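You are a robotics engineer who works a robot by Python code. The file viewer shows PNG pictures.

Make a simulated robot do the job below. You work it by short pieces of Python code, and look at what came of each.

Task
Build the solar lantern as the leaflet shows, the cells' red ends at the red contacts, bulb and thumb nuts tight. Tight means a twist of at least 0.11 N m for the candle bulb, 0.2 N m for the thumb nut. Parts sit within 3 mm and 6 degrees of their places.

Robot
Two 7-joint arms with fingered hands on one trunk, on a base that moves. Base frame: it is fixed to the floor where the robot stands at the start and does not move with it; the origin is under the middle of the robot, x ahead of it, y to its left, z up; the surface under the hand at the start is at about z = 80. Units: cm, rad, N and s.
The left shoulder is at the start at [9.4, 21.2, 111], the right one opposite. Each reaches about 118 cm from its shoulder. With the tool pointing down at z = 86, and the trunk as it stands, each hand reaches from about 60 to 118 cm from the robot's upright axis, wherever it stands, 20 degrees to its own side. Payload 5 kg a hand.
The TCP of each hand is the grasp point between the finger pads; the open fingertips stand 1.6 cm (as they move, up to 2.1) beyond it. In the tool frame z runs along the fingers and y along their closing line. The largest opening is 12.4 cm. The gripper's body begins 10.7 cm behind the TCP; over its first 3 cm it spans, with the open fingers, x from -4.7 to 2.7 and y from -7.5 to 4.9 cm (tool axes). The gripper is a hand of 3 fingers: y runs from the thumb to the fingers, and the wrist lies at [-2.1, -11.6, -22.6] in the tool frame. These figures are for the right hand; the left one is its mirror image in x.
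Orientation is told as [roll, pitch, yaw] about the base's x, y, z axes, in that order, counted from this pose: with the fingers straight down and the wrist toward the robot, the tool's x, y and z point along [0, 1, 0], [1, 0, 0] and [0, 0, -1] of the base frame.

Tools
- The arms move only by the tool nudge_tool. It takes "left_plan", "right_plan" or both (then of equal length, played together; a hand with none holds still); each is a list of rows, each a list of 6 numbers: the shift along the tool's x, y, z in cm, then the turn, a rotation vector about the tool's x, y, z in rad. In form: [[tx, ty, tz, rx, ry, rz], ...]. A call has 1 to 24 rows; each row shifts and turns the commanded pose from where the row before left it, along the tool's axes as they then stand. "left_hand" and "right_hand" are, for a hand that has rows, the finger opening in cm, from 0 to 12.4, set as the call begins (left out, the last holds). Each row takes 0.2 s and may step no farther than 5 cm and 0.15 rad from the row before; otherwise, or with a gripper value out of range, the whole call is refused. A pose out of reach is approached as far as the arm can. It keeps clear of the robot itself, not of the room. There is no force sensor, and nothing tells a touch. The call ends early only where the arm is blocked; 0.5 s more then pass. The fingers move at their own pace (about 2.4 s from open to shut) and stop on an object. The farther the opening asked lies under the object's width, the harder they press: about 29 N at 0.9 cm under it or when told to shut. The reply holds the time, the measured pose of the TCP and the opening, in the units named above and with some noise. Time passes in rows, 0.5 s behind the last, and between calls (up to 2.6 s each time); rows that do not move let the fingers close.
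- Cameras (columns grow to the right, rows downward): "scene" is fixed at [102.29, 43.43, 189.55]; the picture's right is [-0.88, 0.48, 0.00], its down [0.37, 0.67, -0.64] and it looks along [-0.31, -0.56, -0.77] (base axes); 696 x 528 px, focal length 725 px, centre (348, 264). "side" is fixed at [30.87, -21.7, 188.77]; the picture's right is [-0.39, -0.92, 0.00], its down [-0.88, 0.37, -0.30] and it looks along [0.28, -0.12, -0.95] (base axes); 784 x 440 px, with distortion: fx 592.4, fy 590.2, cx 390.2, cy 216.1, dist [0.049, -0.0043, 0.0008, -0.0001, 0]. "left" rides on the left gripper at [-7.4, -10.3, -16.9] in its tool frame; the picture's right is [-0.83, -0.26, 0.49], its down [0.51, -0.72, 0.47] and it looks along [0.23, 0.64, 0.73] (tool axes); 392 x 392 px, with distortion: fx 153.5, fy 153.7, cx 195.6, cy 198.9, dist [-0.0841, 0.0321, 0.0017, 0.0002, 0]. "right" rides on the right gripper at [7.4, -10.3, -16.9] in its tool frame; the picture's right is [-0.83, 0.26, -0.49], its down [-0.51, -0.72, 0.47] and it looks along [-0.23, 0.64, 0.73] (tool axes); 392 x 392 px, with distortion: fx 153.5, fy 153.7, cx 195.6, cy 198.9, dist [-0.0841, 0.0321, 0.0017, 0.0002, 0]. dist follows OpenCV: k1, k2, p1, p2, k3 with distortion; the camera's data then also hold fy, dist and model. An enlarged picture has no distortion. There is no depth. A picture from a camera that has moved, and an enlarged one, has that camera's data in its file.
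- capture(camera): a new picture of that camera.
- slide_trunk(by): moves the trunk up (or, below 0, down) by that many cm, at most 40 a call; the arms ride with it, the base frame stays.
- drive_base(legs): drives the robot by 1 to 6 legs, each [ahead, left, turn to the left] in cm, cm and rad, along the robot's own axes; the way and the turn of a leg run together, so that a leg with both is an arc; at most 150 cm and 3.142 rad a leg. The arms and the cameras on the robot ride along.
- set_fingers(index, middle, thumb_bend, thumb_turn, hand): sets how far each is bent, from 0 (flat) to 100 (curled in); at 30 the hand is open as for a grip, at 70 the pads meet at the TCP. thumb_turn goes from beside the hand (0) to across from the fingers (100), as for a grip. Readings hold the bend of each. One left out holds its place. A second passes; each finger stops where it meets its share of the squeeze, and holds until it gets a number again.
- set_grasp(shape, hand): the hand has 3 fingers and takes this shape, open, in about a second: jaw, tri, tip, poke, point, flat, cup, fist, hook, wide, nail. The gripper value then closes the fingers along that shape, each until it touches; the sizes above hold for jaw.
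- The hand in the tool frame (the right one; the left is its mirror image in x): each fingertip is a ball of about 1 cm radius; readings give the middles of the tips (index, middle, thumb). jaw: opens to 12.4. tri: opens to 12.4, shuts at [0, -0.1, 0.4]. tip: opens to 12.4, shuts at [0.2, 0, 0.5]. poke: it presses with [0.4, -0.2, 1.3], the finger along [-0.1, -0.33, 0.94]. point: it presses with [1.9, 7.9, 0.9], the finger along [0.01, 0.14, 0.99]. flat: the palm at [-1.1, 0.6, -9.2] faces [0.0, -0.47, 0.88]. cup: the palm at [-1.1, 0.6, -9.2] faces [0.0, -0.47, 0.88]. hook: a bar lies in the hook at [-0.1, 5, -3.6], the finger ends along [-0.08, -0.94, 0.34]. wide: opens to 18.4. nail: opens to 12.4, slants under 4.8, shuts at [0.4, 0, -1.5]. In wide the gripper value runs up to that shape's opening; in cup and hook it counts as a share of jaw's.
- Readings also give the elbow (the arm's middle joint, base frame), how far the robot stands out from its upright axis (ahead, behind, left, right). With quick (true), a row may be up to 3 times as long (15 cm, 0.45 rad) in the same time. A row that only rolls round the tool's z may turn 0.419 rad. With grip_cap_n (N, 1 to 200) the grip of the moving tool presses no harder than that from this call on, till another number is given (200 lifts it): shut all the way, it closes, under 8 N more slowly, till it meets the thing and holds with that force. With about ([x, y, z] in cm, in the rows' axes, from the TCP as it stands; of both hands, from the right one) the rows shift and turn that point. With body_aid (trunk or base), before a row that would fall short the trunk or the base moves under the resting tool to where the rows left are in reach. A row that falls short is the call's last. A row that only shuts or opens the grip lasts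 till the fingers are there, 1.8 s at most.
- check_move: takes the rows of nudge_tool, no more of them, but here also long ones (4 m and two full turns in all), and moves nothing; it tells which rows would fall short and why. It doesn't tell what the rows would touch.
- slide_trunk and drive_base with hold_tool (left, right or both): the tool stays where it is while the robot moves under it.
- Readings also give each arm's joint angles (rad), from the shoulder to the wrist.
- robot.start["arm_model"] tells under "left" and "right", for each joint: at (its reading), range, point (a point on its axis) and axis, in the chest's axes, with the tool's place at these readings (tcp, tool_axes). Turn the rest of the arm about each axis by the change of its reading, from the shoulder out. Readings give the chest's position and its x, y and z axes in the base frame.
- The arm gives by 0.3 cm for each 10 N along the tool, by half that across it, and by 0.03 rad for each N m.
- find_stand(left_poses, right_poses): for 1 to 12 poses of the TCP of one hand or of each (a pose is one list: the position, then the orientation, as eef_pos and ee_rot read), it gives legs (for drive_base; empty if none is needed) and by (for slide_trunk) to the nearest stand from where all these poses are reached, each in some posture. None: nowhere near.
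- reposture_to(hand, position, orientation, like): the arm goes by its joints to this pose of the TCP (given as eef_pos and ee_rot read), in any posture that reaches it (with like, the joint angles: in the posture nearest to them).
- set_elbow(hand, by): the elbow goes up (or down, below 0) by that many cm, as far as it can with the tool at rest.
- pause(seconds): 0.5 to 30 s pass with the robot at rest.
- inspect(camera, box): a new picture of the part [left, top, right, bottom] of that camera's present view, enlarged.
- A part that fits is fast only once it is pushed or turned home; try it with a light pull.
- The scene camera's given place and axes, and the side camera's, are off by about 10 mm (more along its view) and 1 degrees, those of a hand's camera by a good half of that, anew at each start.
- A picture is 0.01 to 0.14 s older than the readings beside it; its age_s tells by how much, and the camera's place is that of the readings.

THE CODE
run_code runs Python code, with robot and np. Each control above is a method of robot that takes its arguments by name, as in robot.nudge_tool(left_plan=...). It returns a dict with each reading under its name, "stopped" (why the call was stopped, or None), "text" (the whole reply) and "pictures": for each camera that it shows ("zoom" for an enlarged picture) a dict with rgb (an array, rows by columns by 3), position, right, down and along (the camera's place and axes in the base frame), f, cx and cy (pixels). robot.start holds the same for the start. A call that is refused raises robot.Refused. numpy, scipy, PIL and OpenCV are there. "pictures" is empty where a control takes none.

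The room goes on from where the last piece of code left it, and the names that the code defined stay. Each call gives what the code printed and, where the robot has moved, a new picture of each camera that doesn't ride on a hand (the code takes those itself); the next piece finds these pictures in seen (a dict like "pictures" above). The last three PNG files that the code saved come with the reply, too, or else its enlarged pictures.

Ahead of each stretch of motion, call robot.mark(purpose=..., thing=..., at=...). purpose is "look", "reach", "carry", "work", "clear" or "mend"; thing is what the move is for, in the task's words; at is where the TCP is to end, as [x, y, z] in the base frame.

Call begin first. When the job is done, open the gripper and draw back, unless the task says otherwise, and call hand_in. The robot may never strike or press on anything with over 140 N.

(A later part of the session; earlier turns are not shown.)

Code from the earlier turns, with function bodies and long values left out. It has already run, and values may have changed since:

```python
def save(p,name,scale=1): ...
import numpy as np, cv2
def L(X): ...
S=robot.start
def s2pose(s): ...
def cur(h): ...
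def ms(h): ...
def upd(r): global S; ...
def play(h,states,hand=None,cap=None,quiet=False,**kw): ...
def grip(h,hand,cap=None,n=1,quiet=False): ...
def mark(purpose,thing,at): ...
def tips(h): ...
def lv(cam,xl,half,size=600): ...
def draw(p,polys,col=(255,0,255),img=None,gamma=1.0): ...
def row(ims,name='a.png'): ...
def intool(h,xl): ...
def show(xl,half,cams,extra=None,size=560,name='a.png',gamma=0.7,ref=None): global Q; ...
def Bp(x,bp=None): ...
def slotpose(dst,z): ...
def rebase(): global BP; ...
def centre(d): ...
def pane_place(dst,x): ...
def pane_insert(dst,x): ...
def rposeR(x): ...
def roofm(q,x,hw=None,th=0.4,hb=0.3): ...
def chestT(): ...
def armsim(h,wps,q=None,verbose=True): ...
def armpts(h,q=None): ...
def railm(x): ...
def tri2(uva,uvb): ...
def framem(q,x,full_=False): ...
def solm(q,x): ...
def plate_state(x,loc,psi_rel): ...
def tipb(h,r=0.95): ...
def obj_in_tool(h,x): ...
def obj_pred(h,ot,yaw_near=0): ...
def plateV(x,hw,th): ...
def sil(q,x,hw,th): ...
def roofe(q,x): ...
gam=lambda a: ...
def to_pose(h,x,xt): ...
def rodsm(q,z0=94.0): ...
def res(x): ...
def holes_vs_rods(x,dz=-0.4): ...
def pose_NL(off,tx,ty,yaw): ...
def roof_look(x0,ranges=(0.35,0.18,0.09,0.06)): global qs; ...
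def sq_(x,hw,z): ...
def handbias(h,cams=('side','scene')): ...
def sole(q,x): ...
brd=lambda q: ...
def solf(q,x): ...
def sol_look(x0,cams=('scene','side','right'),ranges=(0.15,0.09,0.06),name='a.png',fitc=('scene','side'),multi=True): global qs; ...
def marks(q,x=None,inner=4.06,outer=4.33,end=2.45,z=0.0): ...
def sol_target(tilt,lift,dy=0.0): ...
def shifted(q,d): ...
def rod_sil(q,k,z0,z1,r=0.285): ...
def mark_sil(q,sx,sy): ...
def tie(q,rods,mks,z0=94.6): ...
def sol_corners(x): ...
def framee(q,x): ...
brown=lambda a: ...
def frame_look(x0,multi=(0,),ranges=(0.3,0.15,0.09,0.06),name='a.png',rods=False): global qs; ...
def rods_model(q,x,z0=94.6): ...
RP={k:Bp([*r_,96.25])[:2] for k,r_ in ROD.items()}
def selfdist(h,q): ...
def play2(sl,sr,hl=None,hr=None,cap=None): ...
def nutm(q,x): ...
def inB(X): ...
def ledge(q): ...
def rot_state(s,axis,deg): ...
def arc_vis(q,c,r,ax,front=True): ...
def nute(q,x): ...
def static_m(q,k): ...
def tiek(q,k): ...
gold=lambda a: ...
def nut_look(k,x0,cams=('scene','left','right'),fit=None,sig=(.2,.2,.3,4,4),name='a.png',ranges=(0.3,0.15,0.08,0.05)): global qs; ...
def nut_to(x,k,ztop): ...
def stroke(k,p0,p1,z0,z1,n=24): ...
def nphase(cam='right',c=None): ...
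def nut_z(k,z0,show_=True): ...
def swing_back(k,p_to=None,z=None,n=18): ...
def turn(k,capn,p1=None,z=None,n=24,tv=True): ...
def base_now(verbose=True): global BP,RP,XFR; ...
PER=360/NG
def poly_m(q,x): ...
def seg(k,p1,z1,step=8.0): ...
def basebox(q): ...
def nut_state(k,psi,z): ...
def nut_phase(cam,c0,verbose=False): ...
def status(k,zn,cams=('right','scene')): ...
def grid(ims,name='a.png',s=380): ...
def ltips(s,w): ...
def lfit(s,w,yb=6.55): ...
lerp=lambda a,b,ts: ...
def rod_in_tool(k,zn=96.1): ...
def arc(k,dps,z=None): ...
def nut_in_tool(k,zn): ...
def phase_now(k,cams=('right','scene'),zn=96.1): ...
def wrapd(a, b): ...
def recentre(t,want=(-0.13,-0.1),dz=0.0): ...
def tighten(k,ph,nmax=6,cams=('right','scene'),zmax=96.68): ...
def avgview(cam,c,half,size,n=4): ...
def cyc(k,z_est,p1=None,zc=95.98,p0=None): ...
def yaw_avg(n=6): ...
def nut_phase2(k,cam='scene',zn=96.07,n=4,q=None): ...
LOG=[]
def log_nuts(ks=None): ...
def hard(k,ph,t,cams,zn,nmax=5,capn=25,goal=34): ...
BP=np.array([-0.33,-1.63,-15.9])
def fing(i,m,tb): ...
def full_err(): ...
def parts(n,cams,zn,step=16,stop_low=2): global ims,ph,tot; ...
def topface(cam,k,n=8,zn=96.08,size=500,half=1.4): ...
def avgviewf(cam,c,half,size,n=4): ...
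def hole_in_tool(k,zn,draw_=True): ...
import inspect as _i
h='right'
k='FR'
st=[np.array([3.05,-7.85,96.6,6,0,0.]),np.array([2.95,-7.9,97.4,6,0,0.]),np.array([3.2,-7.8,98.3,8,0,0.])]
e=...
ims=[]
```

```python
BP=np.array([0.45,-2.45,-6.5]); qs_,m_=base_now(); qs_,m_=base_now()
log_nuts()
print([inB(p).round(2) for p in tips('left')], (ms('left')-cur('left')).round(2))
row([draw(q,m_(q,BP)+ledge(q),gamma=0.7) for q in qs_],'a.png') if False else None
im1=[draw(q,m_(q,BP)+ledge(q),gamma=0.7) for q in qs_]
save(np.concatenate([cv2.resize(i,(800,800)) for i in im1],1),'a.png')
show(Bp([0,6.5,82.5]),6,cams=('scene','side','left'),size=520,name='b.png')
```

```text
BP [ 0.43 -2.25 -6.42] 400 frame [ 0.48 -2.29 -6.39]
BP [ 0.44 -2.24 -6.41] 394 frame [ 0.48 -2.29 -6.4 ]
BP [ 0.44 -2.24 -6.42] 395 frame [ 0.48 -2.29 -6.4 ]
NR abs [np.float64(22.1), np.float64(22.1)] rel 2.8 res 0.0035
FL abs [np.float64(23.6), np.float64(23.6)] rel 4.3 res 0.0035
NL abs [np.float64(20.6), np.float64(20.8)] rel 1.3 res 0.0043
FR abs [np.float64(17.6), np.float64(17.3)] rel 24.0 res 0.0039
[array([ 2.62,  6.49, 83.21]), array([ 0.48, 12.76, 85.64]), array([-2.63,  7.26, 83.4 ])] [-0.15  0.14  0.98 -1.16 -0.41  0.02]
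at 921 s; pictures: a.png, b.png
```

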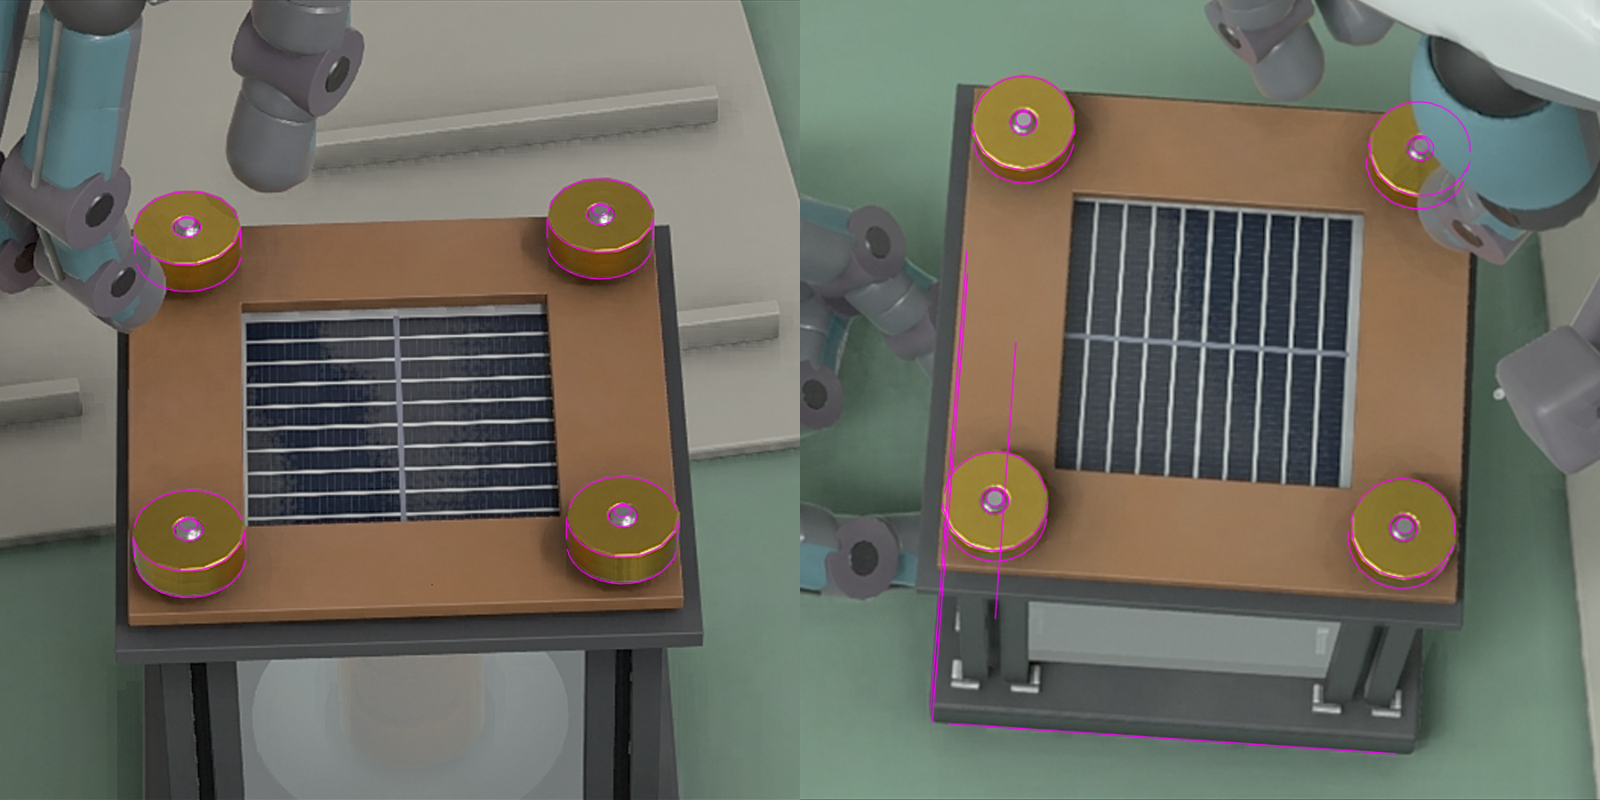

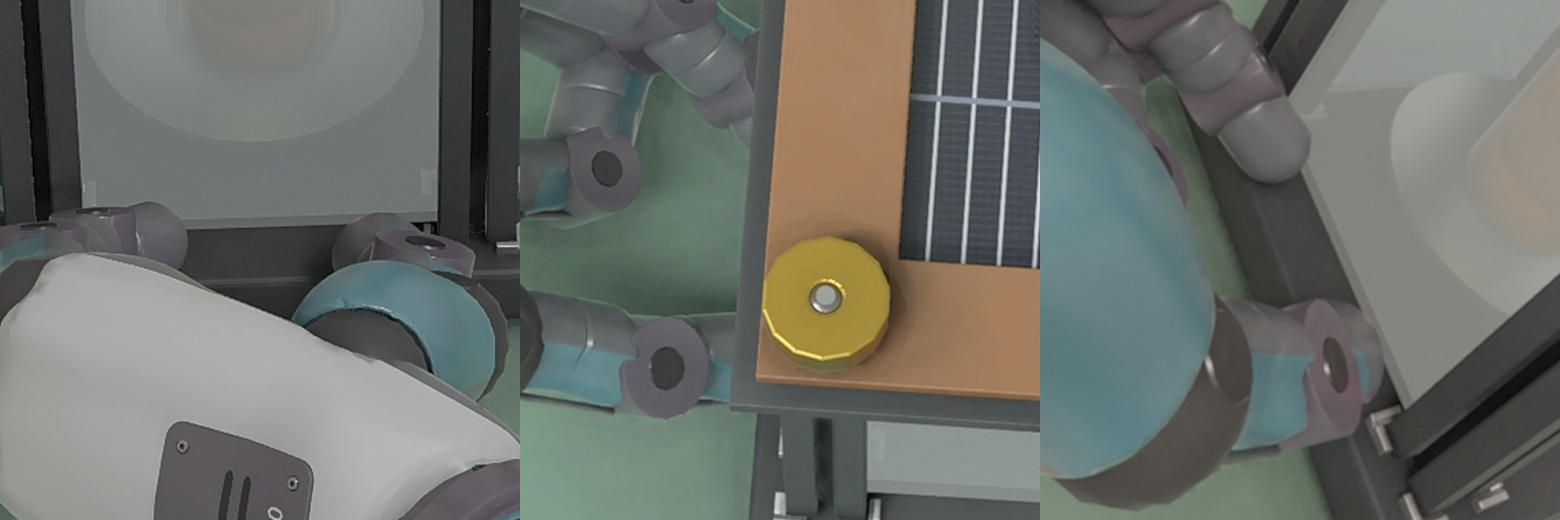

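```python
cl=cur('left'); ml=ms('left'); print(cl,ml,S['left_fingertips'])
def tips_at(s,hh='left'):
    p,R=s2pose(s)
    return [L(p+R@np.array(t)) for t in S[hh+'_fingertips']]
print([inB(p).round(2) for p in tips_at(ml)],[inB(p).round(2) for p in tips('left')])
e=ml-cl
for dpsi in [0,4,8,8.7]:
    s=ml+[0,0,0,dpsi,0,0]; print(dpsi,[inB(p).round(2) for p in tips_at(s)])
```

```text
[  1.478   4.882  82.5   -13.237 -52.917  14.853] [  1.324   5.022  83.475 -14.393 -53.33   14.876] [[-0.07, 2.65, 0.49], [1.32, -0.43, -5.71], [-0.16, -2.66, 0.44]]
[array([ 2.62,  6.49, 83.21]), array([ 0.48, 12.76, 85.64]), array([-2.63,  7.26, 83.4 ])] [array([ 2.62,  6.49, 83.21]), array([ 0.48, 12.76, 85.64]), array([-2.63,  7.26, 83.4 ])]
0 [array([ 2.62,  6.49, 83.21]), array([ 0.48, 12.76, 85.64]), array([-2.63,  7.26, 83.4 ])]
4 [array([ 2.63,  6.59, 83.06]), array([ 0.39, 12.76, 85.67]), array([-2.63,  7.15, 83.55])]
8 [array([ 2.63,  6.7 , 82.91]), array([ 0.3 , 12.75, 85.7 ]), array([-2.61,  7.05, 83.7 ])]
8.7 [array([ 2.63,  6.72, 82.88]), array([ 0.29, 12.75, 85.71]), array([-2.61,  7.03, 83.73])]
at 921 s; pictures: none, as the robot has not moved
```

```python
free=ml.copy(); free[3:]=cl[3:]
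s=rot_state(free,[0,0,1],8.0)
T=[inB(p) for p in tips_at(s)]; print([x.round(2) for x in T])
mid=(T[0]+T[2])/2; d=Bp([0,6.4,0])-Bp([mid[0],mid[1],0]); s[:2]+=d[:2]
print(s.round(2),[inB(p).round(2) for p in tips_at(s)])
sL=s.copy()
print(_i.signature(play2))
rs=nut_state('FR',40,96.28); print(rs, cur('right'))
```

```text
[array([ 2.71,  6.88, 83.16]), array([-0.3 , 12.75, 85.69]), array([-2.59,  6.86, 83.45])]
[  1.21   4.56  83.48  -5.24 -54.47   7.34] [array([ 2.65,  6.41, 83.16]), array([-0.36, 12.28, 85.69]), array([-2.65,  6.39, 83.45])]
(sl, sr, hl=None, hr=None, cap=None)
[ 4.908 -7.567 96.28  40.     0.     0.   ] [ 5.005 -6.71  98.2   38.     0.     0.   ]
at 921 s; pictures: none, as the robot has not moved
```

```python
mark('reach','thumb nut',rs[:3])
a0=cl.copy(); a1=cl+[-0.05,0.15,1.3,0,0,0]; a3=np.array([1.26,4.38,82.5,*sL[3:]]); a2=a3+[0,0,1.3,0,0,0]
sl=[a0+(a1-a0)*0.5,a1,a1+(a2-a1)*0.5+[0,0,0.05,0,0,0],a2,a2+[0,0,-0.45,0,0,0],a2+[0,0,-0.9,0,0,0],a3,a3]
r0=cur('right'); r1=rs+[0,0,1.7,0,0,0]
sr=[r0+(r1-r0)*0.35,r0+(r1-r0)*0.75,r1,r1+[0,0,-0.35,0,0,0],r1+[0,0,-0.8,0,0,0],r1+[0,0,-1.25,0,0,0],rs+[0,0,0.15,0,0,0],rs+[0,0,0.1,0,0,0]]
play2(sl,sr)
base_now()
print([inB(p).round(2) for p in tips('left')], (ms('left')-cur('left')).round(2))
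t,im=hole_in_tool(k,96.1); t2,im2=nut_in_tool(k,96.1)
ph,ims_=phase_now(k,('right','scene'),96.1)
print(ms(h))
grid([[im],[im2]],'a.png',s=500)
```

```text
left t 923.1 at [  1.31   4.54  83.39  -5.81 -55.04   6.6 ] err [ 0.05  0.16  0.89 -0.57 -0.58 -0.75] w 3.81 bend [57.0, 93.0, 58.0, 100.0] stop None
right t 923.1 at [ 4.7  -7.61 96.29 39.38  0.13  0.02] err [-0.21 -0.04 -0.09 -0.62  0.13  0.02] w 3.43 bend [59.0, 59.0, 59.0, 100.0] stop None
BP [ 0.44 -2.25 -6.44] 404 frame [ 0.48 -2.29 -6.39]
[array([ 3.02,  6.29, 83.19]), array([-0.28, 12.14, 85.64]), array([-2.68,  6.54, 83.36])] [ 0.05  0.16  0.89 -0.57 -0.58 -0.75]
hole in tool [-0.22 -0.02  0.19] seen-RP [-0.02 -0.02] score 0.20
nut seen-RP [-0.01 -0.01] in tool [-0.22 -0.01  0.19] inl 53
psi 39.4 ph 18.0 [(18.4, 0.18), (16.7, 0.1)] err [-0.21 -0.04 -0.09 -0.62] [[0.81, 2.68, 0.49], [-1.49, 2.79, 0.52], [-0.01, -2.82, 0.42]]
[ 4.699 -7.612 96.294 39.384  0.13   0.024]
at 923 s; pictures: scene, side, a.png
```

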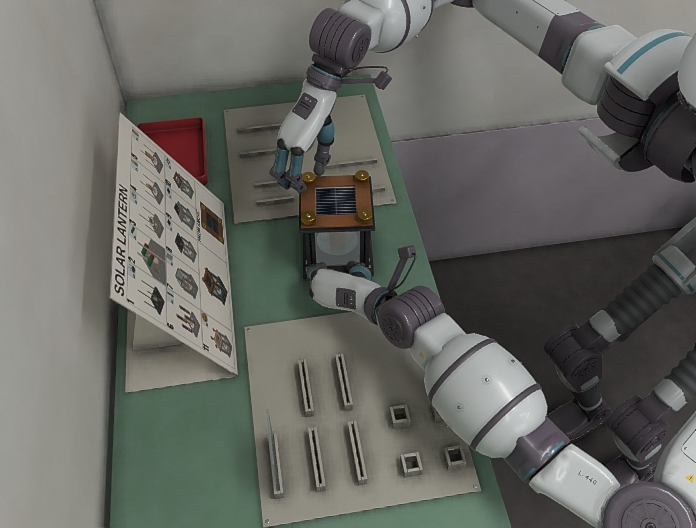

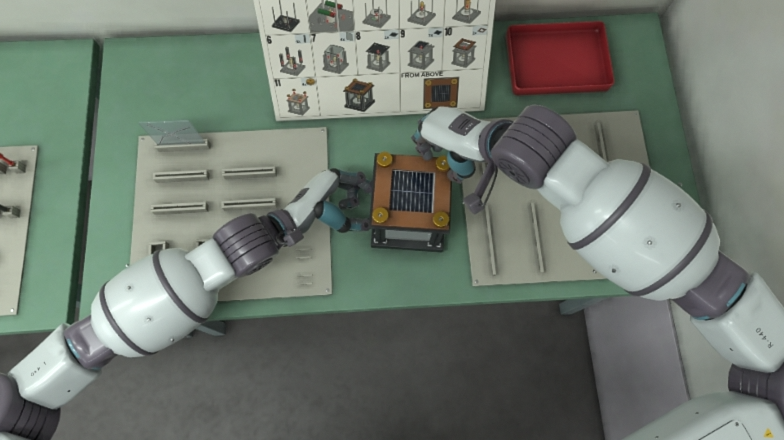

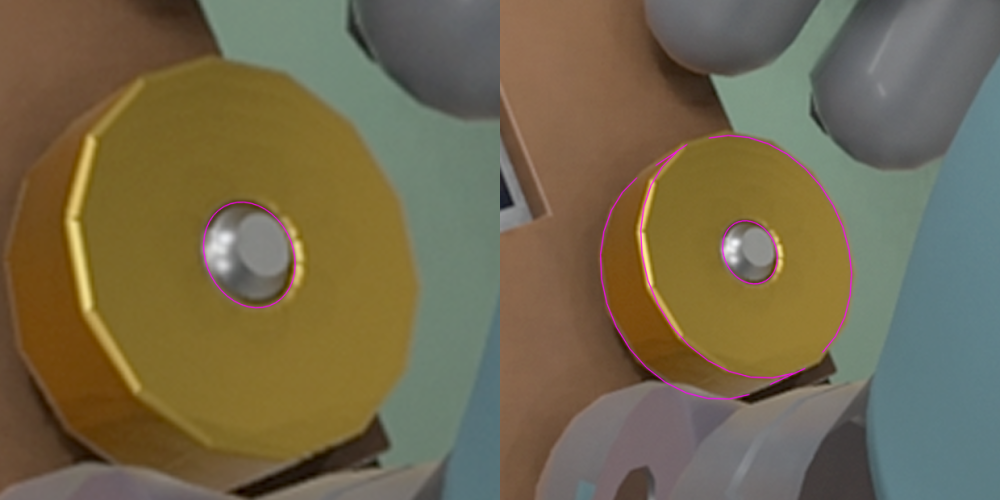

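```python
mark('work','thumb nut',[*RP[k],96.4])
grip(h,0,cap=16,quiet=True)
ph1,im=phase_now(k,('right','scene'),96.1); ims=[im]; tot=0; full_err(); print(S['right_fingertips'])
f=S['right_fingertips']
ph=17.6
if f[0][1]>=f[1][1]-0.2 and f[2][1]<-1.9:
    parts(1,('right','scene'),96.1)
    t,imh=hole_in_tool(k,96.1)
```

```text
psi 39.4 ph 18.2 [(18.1, 0.1), (18.3, 0.08)] err [-0.15 -0.03  0.03 -0.62] [[0.82, 1.5, 0.64], [-1.65, 1.21, 0.57], [-0.19, -2.1, 0.56]]
   tool err x 0.07 y -0.13 z 0.03  twist -0.55 yaw -0.62 bend [66.0, 68.0, 66.0, 100.0]
[[0.82, 1.5, 0.64], [-1.65, 1.21, 0.57], [-0.19, -2.1, 0.56]]
psi 23.6 ph 19.3 [(18.9, 0.12), (19.8, 0.09)] err [-0.19 -0.16  0.02 -0.39] [[0.9, 1.24, 0.53], [-1.46, 0.63, 0.28], [-0.61, -1.5, 0.22]]
   tool err x -0.07 y -0.23 z 0.02  twist -0.36 yaw -0.39 bend [68.0, 71.0, 66.0, 100.0]
   advance -1.7 tot -1.7
BP [ 0.45 -2.2  -5.95] 379 frame [ 0.5  -2.25 -5.92]
hole in tool [0.06 0.19 0.3 ] seen-RP [0.06 0.06] score 0.20
at 925 s; pictures: scene, side, a.png
```

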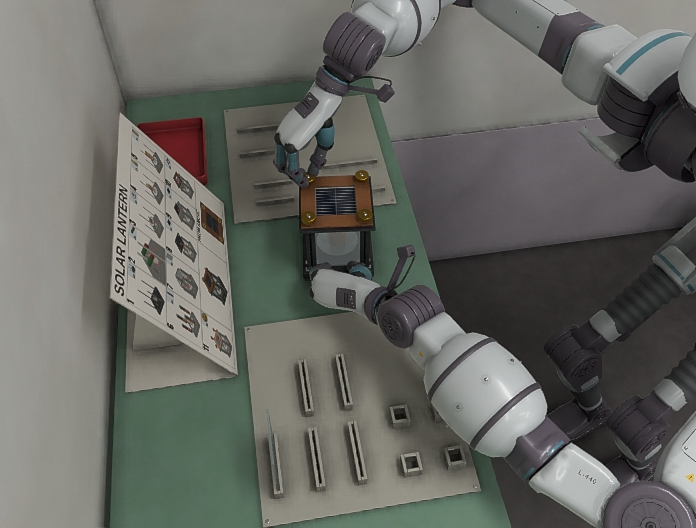

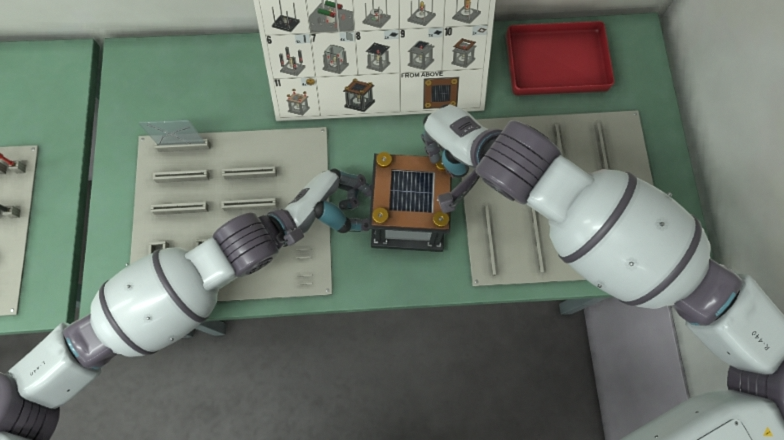

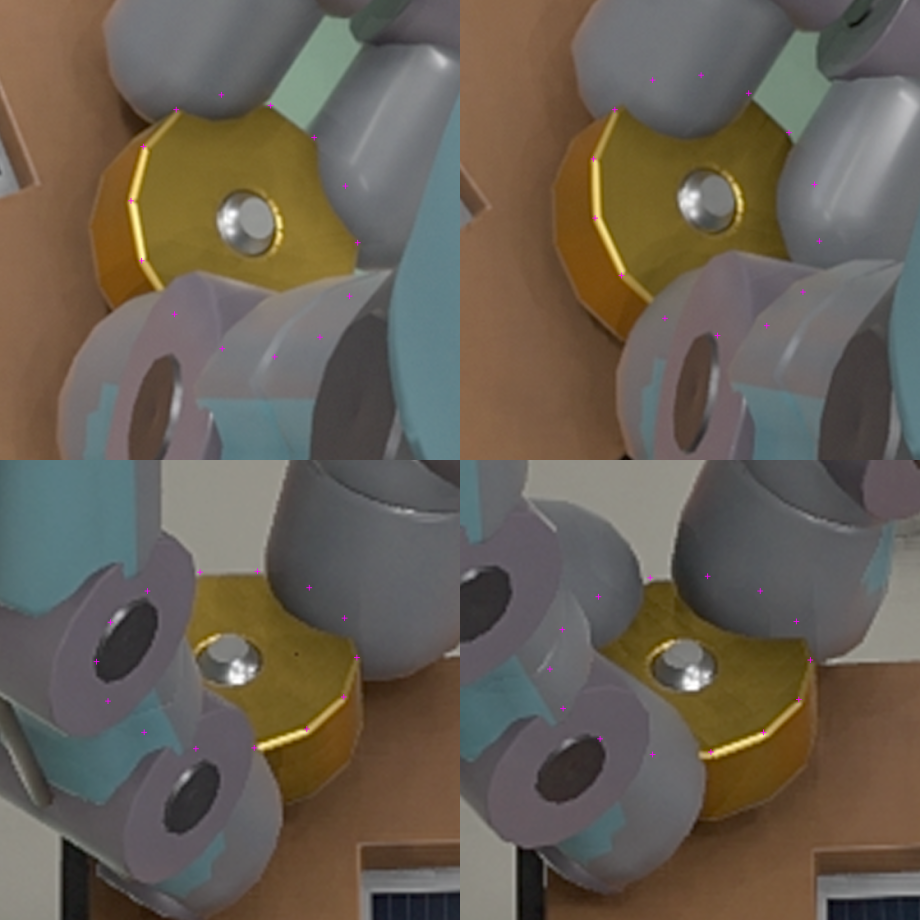

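```python
r=robot.capture(camera='left'); print([kk for kk in r.keys()])
print(r['text'][:1500])
print(S.keys())
```

```text
['stopped', 'text', 'taken', 'pictures']
taken
dict_keys(['stopped', 'text', 'time_s', 'left_eef_pos', 'left_ee_rot', 'left_width', 'left_shape', 'left_bend', 'left_fingertips', 'left_joint angles', 'left_elbow', 'right_eef_pos', 'right_ee_rot', 'right_width', 'right_shape', 'right_bend', 'right_fingertips', 'right_joint angles', 'right_elbow', "right joints allow a turn about the tool's z of", 'trunk travel left (down, up)', 'robot x, y, heading', 'stands out', 'chest position', 'chest axes', 'pictures'])
at 925 s; pictures: none, as the robot has not moved
```

```python
def rest(n=3,hh='right'):
    out=[]
    for _ in range(n):
        upd(robot.pause(seconds=0.5)); e=ms(hh)-cur(hh); a=np.radians(cur(hh)[3]); X=np.array([-np.sin(a),np.cos(a)]); Y=np.array([np.cos(a),np.sin(a)])
        u=np.array([*(0.082*X+0.455*Y),-0.886]); tw=-np.array([e[4],e[5],e[3]])@u
        out.append([e[:2]@X,e[:2]@Y,e[2],tw,e[3],*S[hh+'_joint angles']]); print(np.round(out[-1],3).tolist(),S[hh+'_fingertips'])
        if S[hh+'_fingertips'][2][0]<-0.8: break
    return np.array(out)
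A_=rest(3)
```

```text
[-0.038, -0.252, 0.007, -0.216, -0.315, 2.276, 1.583, -1.48, 2.149, 1.34, -1.171, 0.559] [[0.86, 1.42, 0.51], [-1.46, 0.63, 0.28], [-0.71, -1.32, 0.25]]
[-0.021, -0.258, 0.009, -0.267, -0.322, 2.276, 1.583, -1.482, 2.147, 1.342, -1.169, 0.56] [[0.86, 1.42, 0.51], [-1.46, 0.63, 0.28], [-0.71, -1.32, 0.25]]
[-0.023, -0.258, 0.011, -0.325, -0.382, 2.276, 1.583, -1.482, 2.147, 1.342, -1.169, 0.56] [[0.86, 1.42, 0.51], [-1.46, 0.63, 0.28], [-0.71, -1.32, 0.25]]
at 927 s; pictures: scene, side
```

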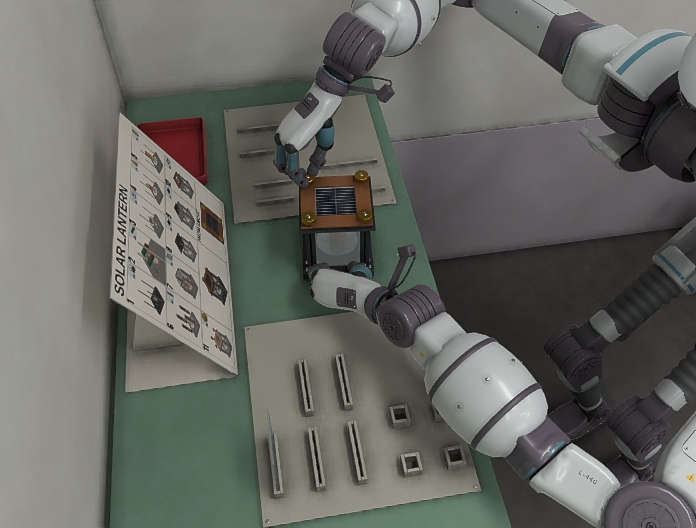

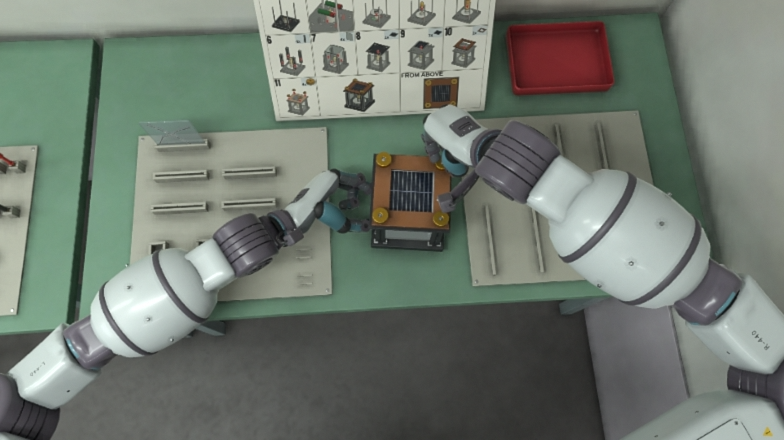

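```python
grip(h,3.4,quiet=True)
B_=rest(3)
print((A_.mean(0)-B_.mean(0)).round(3))
t,im=hole_in_tool(k,96.1)
log_nuts(['FR'])
```

```text
[0.077, -0.122, -0.063, -0.31, -0.336, 2.276, 1.581, -1.482, 2.147, 1.342, -1.169, 0.562] [[0.81, 2.75, 0.47], [-1.52, 2.65, 0.51], [0.04, -2.8, 0.46]]
[0.078, -0.122, -0.063, -0.39, -0.422, 2.276, 1.581, -1.482, 2.147, 1.342, -1.169, 0.562] [[0.81, 2.75, 0.47], [-1.52, 2.65, 0.51], [0.04, -2.8, 0.46]]
[0.078, -0.119, -0.06, -0.393, -0.423, 2.276, 1.581, -1.482, 2.147, 1.342, -1.169, 0.562] [[0.81, 2.75, 0.47], [-1.52, 2.65, 0.51], [0.04, -2.8, 0.46]]
[-0.105 -0.135  0.071  0.095  0.054  0.     0.002  0.001  0.001 -0.001 -0.001 -0.002]
hole in tool [0.04 0.18 0.22] seen-RP [0.1  0.22] score 0.20
BP [ 0.49 -2.17 -5.57] 386 frame [ 0.54 -2.2  -5.56]
FR abs [np.float64(17.6), np.float64(17.7)] rel 23.2 res 0.0025
at 930 s; pictures: scene, side, 4703_zoom.png, 4705_zoom.png, 4707_zoom.png
```

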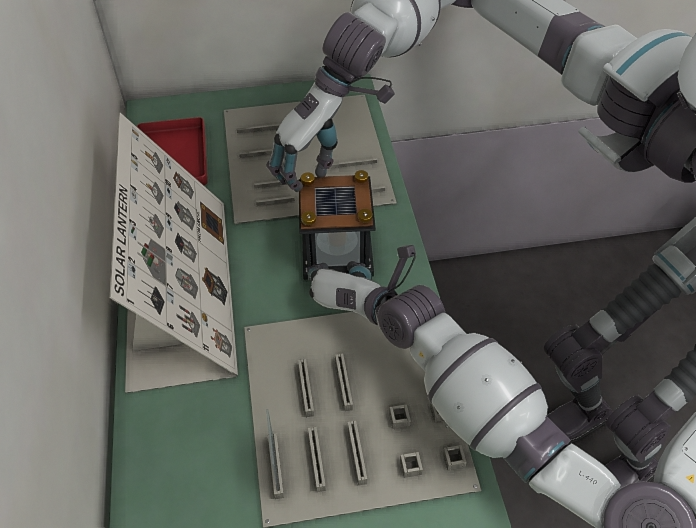

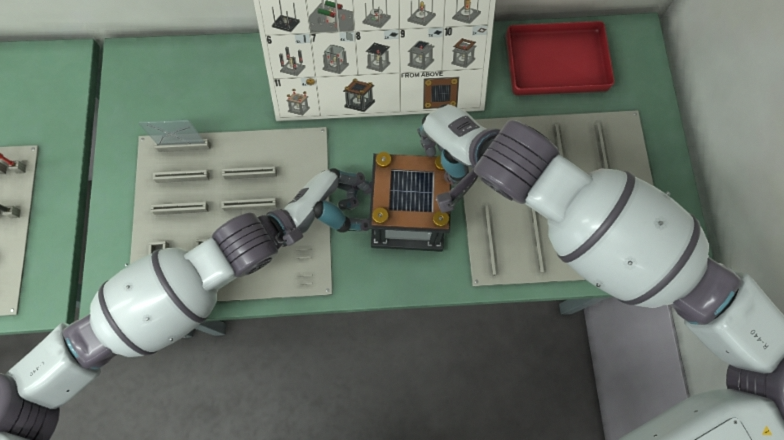

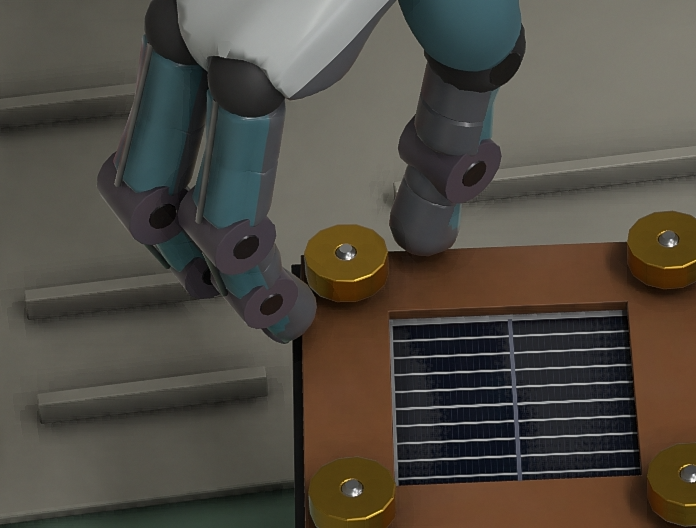

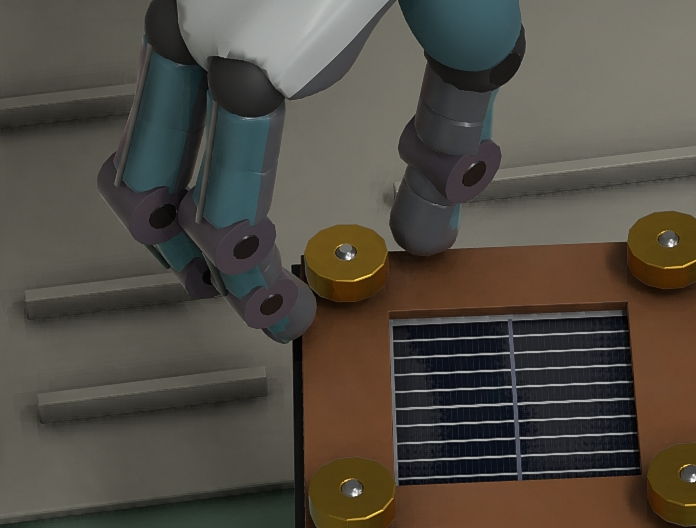

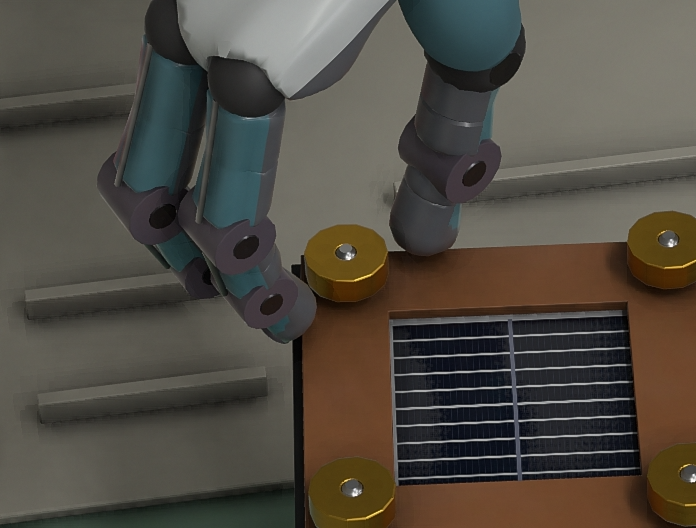

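```python
mark('work','thumb nut',[*RP[k],96.4])
t,im=hole_in_tool(k,96.1); t2,im2=nut_in_tool(k,96.1)
s=recentre((t+t2)/2,(-0.75,0.05),dz=0.08)
play(h,lerp(cur(h),s,[0.6,1.0]),cap=40,quiet=True)
e0=ms(h)-cur(h); full_err(); print(ms(h))
t,im=hole_in_tool(k,96.1)
ph=17.6
upd(robot.set_fingers(middle=70,thumb_bend=69,hand='right'))
p2,im=phase_now(k,('right','scene'),96.1); full_err(); print('adv',wrapd(ph,p2), S['right_width'])
t,imh=hole_in_tool(k,96.1)
grid([[imh],[im[0]],[im[1]]],'a.png',s=500)
```

```text
hole in tool [0.03 0.17 0.22] seen-RP [0.02 0.14] score 0.21
nut seen-RP [0.02 0.12] in tool [0.02 0.16 0.22] inl 57
   tool err x 0.06 y -0.23 z -0.07  twist -0.22 yaw -0.29 bend [59.0, 59.0, 60.0, 100.0]
[ 4.56  -6.893 96.385 23.71  -0.125  0.046]
hole in tool [-0.76  0.06  0.29] seen-RP [-0.06  0.06] score 0.20
psi 23.7 ph 16.5 [(16.6, 0.15), (16.4, 0.11)] err [-0.13  0.09  0.07 -0.26] [[0.81, 2.75, 0.47], [-1.6, 1.27, 0.55], [0.59, -1.13, 0.28]]
   tool err x 0.13 y -0.08 z 0.07  twist -0.19 yaw -0.26 bend [59.0, 68.0, 67.0, 100.0]
adv 1.0750698576447633 2.37
hole in tool [-0.94  0.35  0.43] seen-RP [0.38 0.14] score 0.07
at 932 s; pictures: scene, side, a.png
```

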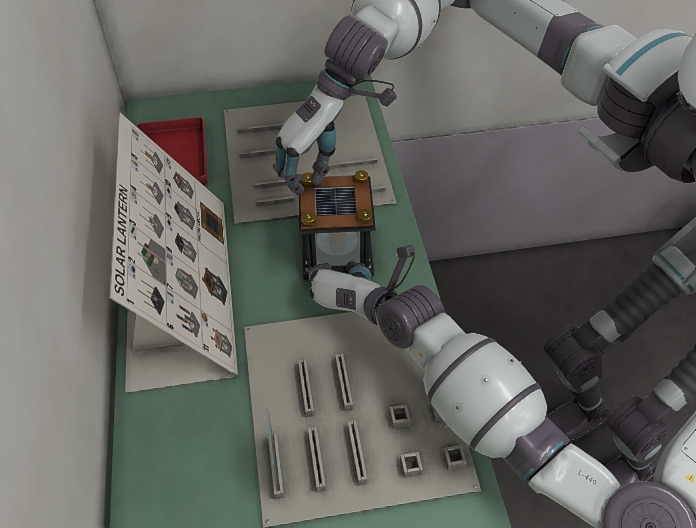

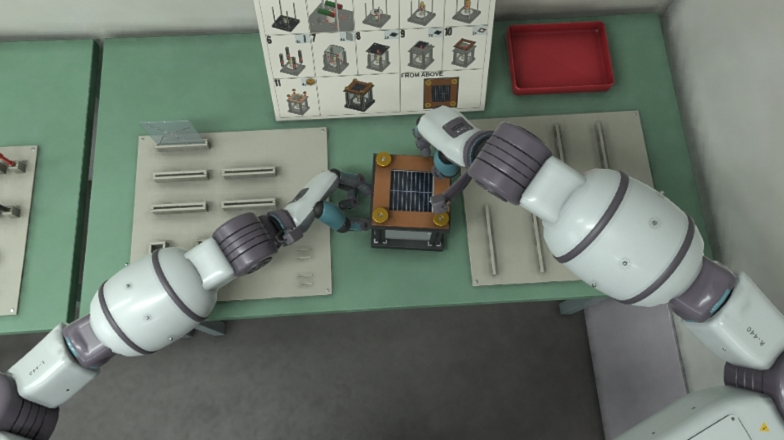

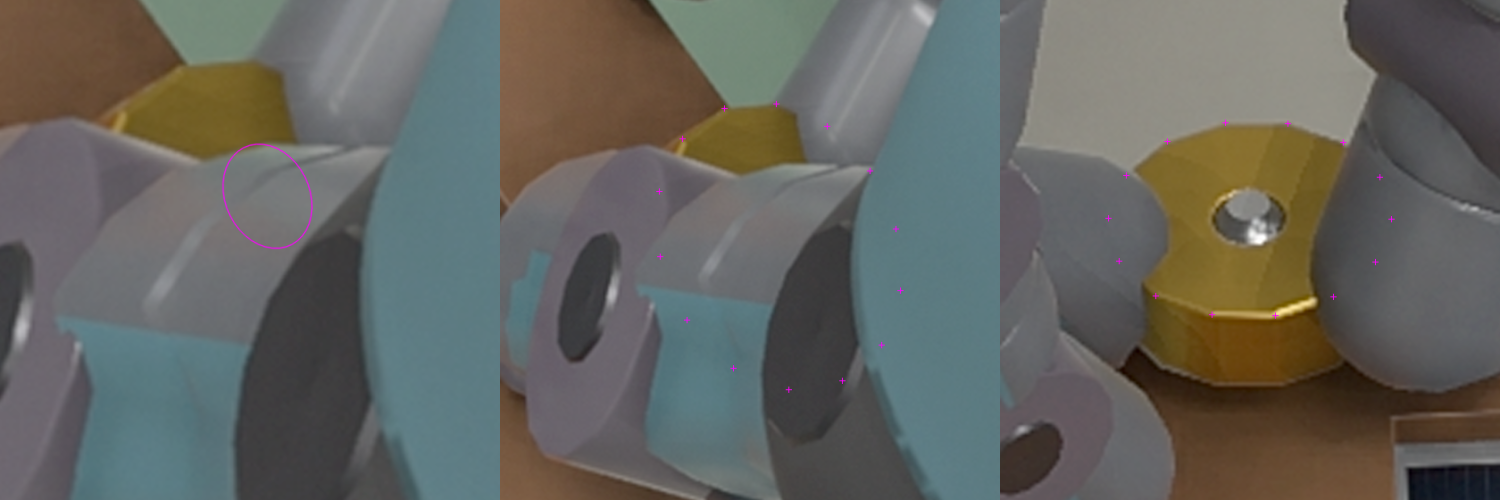

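```python
c=cur(h)
s=recentre((-0.76,0.06),(-0.33,-0.03)); d=s-nut_state(k,s[3],s[2])
st=[c,c+[0,0,0.1,0,0,0],nut_state(k,c[3]+3,c[2]+0.1)+d,nut_state(k,c[3]+6,c[2])+d]
play(h,st,hand=3.2,cap=40,quiet=True)
full_err(); print(ms(h),S['right_fingertips'])
base_now()
t,im=hole_in_tool(k,96.1); t2,im2=nut_in_tool(k,96.1)
ph,im=phase_now(k,('right','scene'),96.1)
```

```text
tool err x 0.16 y -0.20 z -0.09  twist -0.45 yaw -0.56 bend [59.0, 59.0, 59.0, 100.0]
[ 4.763 -7.156 96.37  29.44  -0.135 -0.01 ] [[0.81, 2.75, 0.47], [-1.67, 2.72, 0.43], [-0.04, -2.7, 0.35]]
BP [ 0.48 -2.18 -5.68] 394 frame [ 0.53 -2.22 -5.67]
hole in tool [-0.39 -0.11  0.27] seen-RP [-0.1  0.1] score 0.20
nut seen-RP [-0.11  0.1 ] in tool [-0.39 -0.11  0.27] inl 50
psi 29.4 ph 16.3 [(16.3, 0.2), (16.2, 0.1)] err [-0.25  0.04 -0.09 -0.56] [[0.81, 2.75, 0.47], [-1.67, 2.72, 0.43], [-0.04, -2.7, 0.35]]
at 934 s; pictures: scene, side, 4744_zoom.png, 4747_zoom.png, 4749_zoom.png
```

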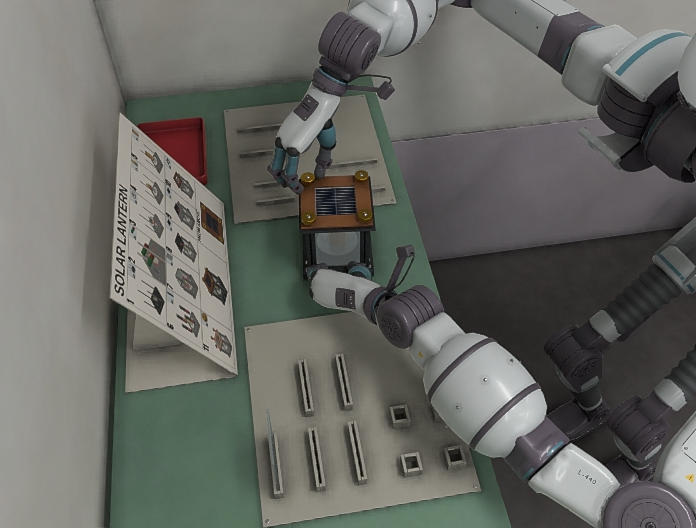

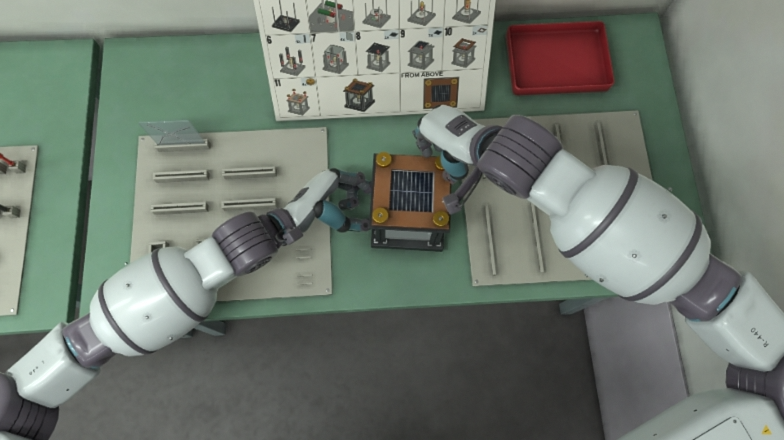

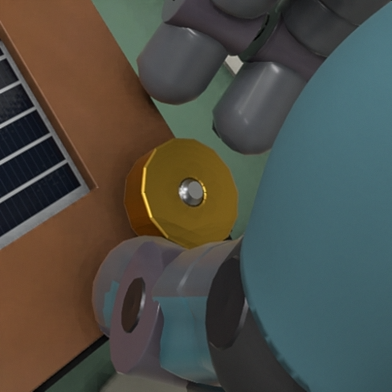

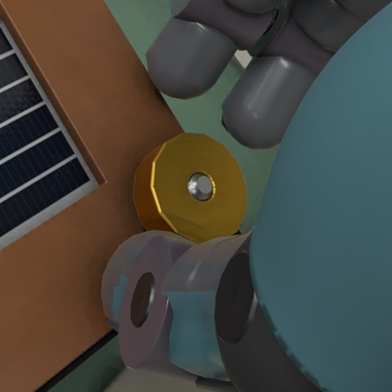

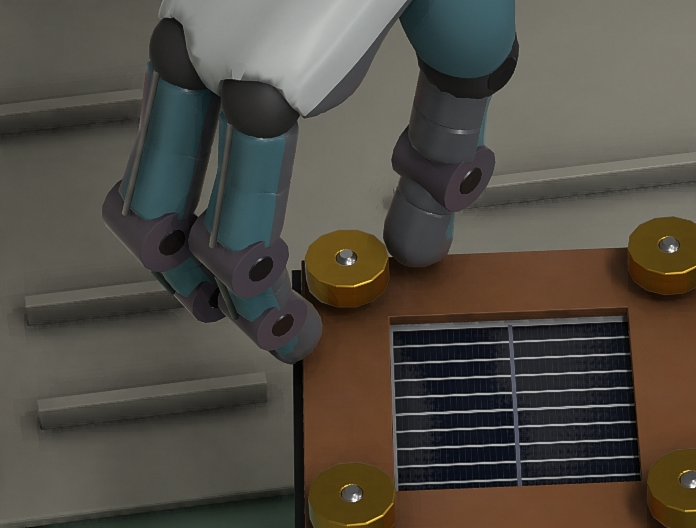

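```python
upd(robot.set_fingers(index=69.5,middle=70,thumb_bend=68,hand='right'))
f=S['right_fingertips']; print(f); full_err()
if abs(f[2][0])<0.4 and ms(h)[2]<96.65:
    play(h,arc(k,[-16,-32]),quiet=True,quick=True)
    full_err()
p2,im=phase_now(k,('right','scene'),96.1); print('adv',(ph-p2)%PER, S['time_s'])
base_now()
t,imh=hole_in_tool(k,96.1)
grid([[imh],[im[0]],[im[1]]],'a.png',s=500)
```

```text
[[0.79, 1.05, 0.54], [-1.57, 0.7, 0.43], [0.14, -1.87, 0.38]]
   tool err x -0.07 y -0.08 z 0.07  twist -0.60 yaw -0.77 bend [70.0, 71.0, 67.0, 100.0]
   tool err x 0.06 y -0.06 z -0.12  twist -0.36 yaw -0.39 bend [70.0, 70.0, 66.0, 100.0]
psi -2.4 ph 21.6 [(20.6, 0.07), (22.1, 0.1)] err [-0.06  0.06 -0.12 -0.39] [[0.81, 0.75, 0.54], [-1.43, 0.97, 0.47], [-0.79, -1.77, 0.32]]
adv 20.374809615662027 936.7
BP [ 0.48 -2.22 -5.3 ] 365 frame [ 0.53 -2.26 -5.28]
hole in tool [-0.37 -0.07  0.24] seen-RP [0.02 0.06] score 0.17
at 937 s; pictures: scene, side, a.png
```

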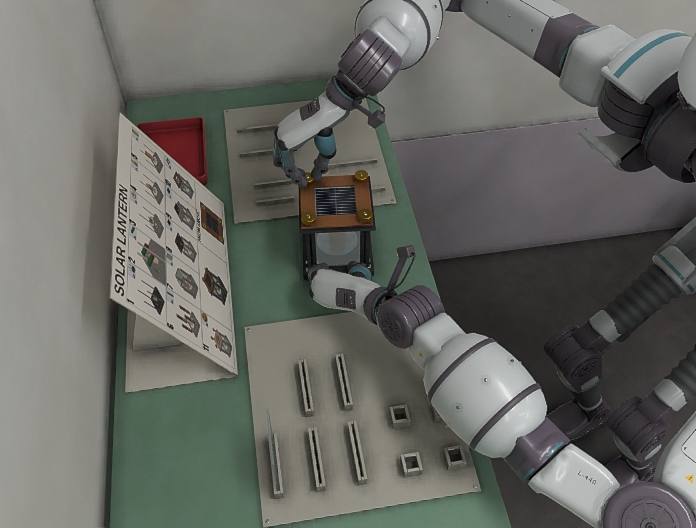

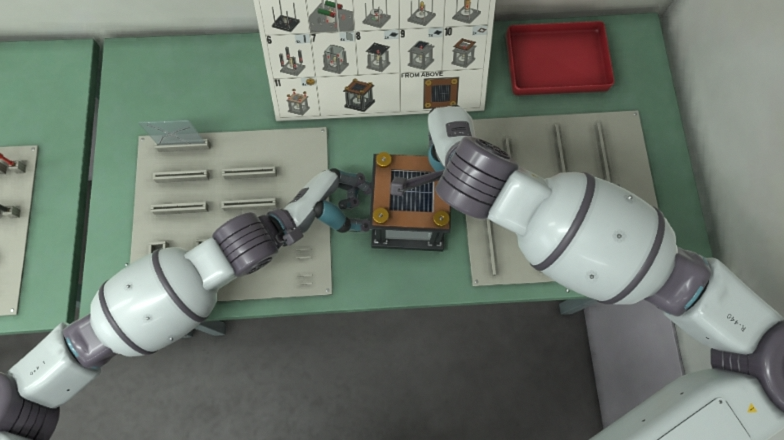

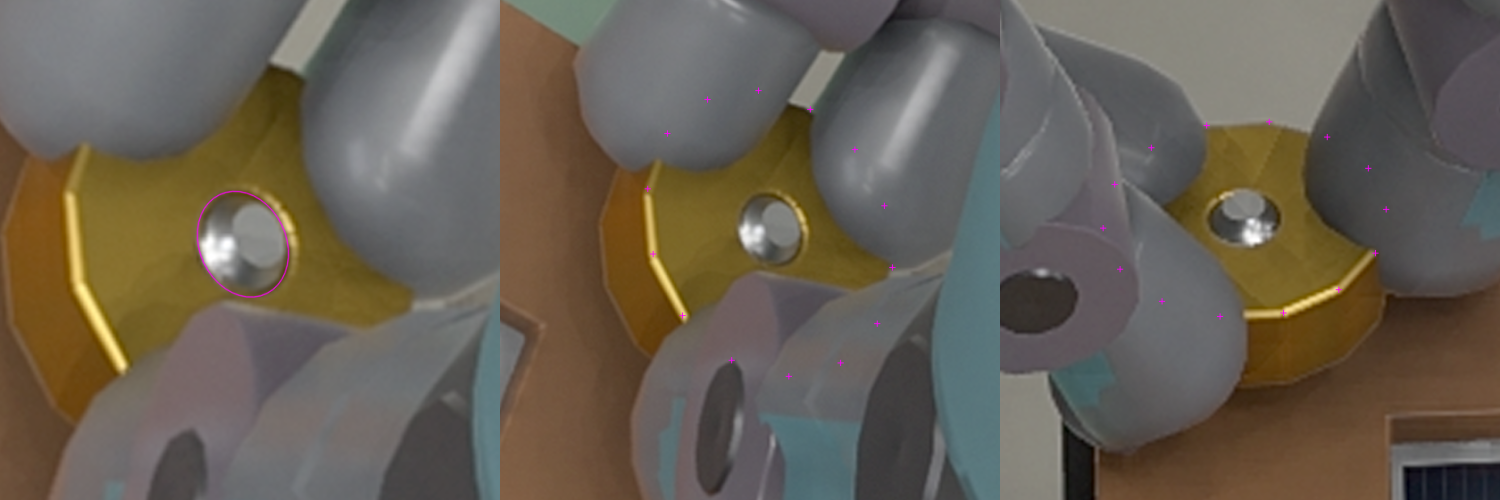

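```python
def rest(n=3,hh='right'):
    out=[]
    for _ in range(n):
        upd(robot.pause(seconds=0.5)); e=ms(hh)-cur(hh); a=np.radians(cur(hh)[3]); X=np.array([-np.sin(a),np.cos(a)]); Y=np.array([np.cos(a),np.sin(a)])
        out.append([e[:2]@X,e[:2]@Y,e[2],e[4],e[5],e[3],*S[hh+'_joint angles']]); print(np.round(out[-1],3).tolist(),S[hh+'_fingertips'])
        if S[hh+'_fingertips'][2][0]<-1.0: break
    return np.array(out)
def handpics(n=4): return [robot.capture(camera='right')['pictures']['right'] for _ in range(n)]
A_=rest(2); PA=handpics()
pa,im=phase_now(k,('right','scene'),96.1)
za=[lv('right',[*RP[k],96],12,392) for _ in range(1)]
grip(h,3.3,quiet=True)
B_=rest(2); PB=handpics()
print((A_.mean(0)-B_.mean(0)).round(3))
pb,im2=phase_now(k,('right','scene'),96.1)
log_nuts(['FR'])
grid([im,im2],'a.png',s=500)
```

```text
[0.042, -0.025, -0.114, -0.091, -0.148, -0.342, 2.231, 1.51, -1.431, 2.217, 1.108, -1.424, 1.112] [[0.83, 0.85, 0.56], [-1.43, 0.97, 0.47], [-0.79, -1.77, 0.32]]
[0.041, -0.023, -0.113, -0.1, -0.207, -0.337, 2.231, 1.51, -1.431, 2.217, 1.108, -1.424, 1.112] [[0.83, 0.85, 0.56], [-1.43, 0.97, 0.47], [-0.79, -1.77, 0.32]]
psi -2.3 ph 21.9 [(21.4, 0.1), (22.7, 0.09)] err [-0.02  0.04 -0.11 -0.34] [[0.83, 0.85, 0.56], [-1.43, 0.97, 0.47], [-0.79, -1.77, 0.32]]
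[-0.048, -0.068, -0.007, -0.118, -0.139, -0.447, 2.231, 1.51, -1.431, 2.217, 1.108, -1.428, 1.112] [[0.93, 2.71, 0.5], [-1.47, 2.8, 0.51], [0.0, -2.77, 0.34]]
[-0.078, -0.052, -0.029, -0.113, -0.132, -0.45, 2.231, 1.51, -1.431, 2.217, 1.108, -1.428, 1.112] [[0.93, 2.71, 0.5], [-1.47, 2.8, 0.51], [0.0, -2.77, 0.34]]
[ 0.105  0.036 -0.096  0.02  -0.042  0.109  0.     0.     0.     0.     0.     0.004  0.   ]
psi -2.4 ph 22.7 [(22.8, 0.12), (22.4, 0.09)] err [-0.05 -0.08 -0.03 -0.45] [[0.93, 2.71, 0.5], [-1.47, 2.8, 0.51], [0.0, -2.77, 0.34]]
BP [ 0.49 -2.22 -5.3 ] 389 frame [ 0.53 -2.26 -5.27]
FR abs [np.float64(22.7), np.float64(22.7)] rel 2.3 res 0.0033
at 940 s; pictures: scene, side, a.png
```

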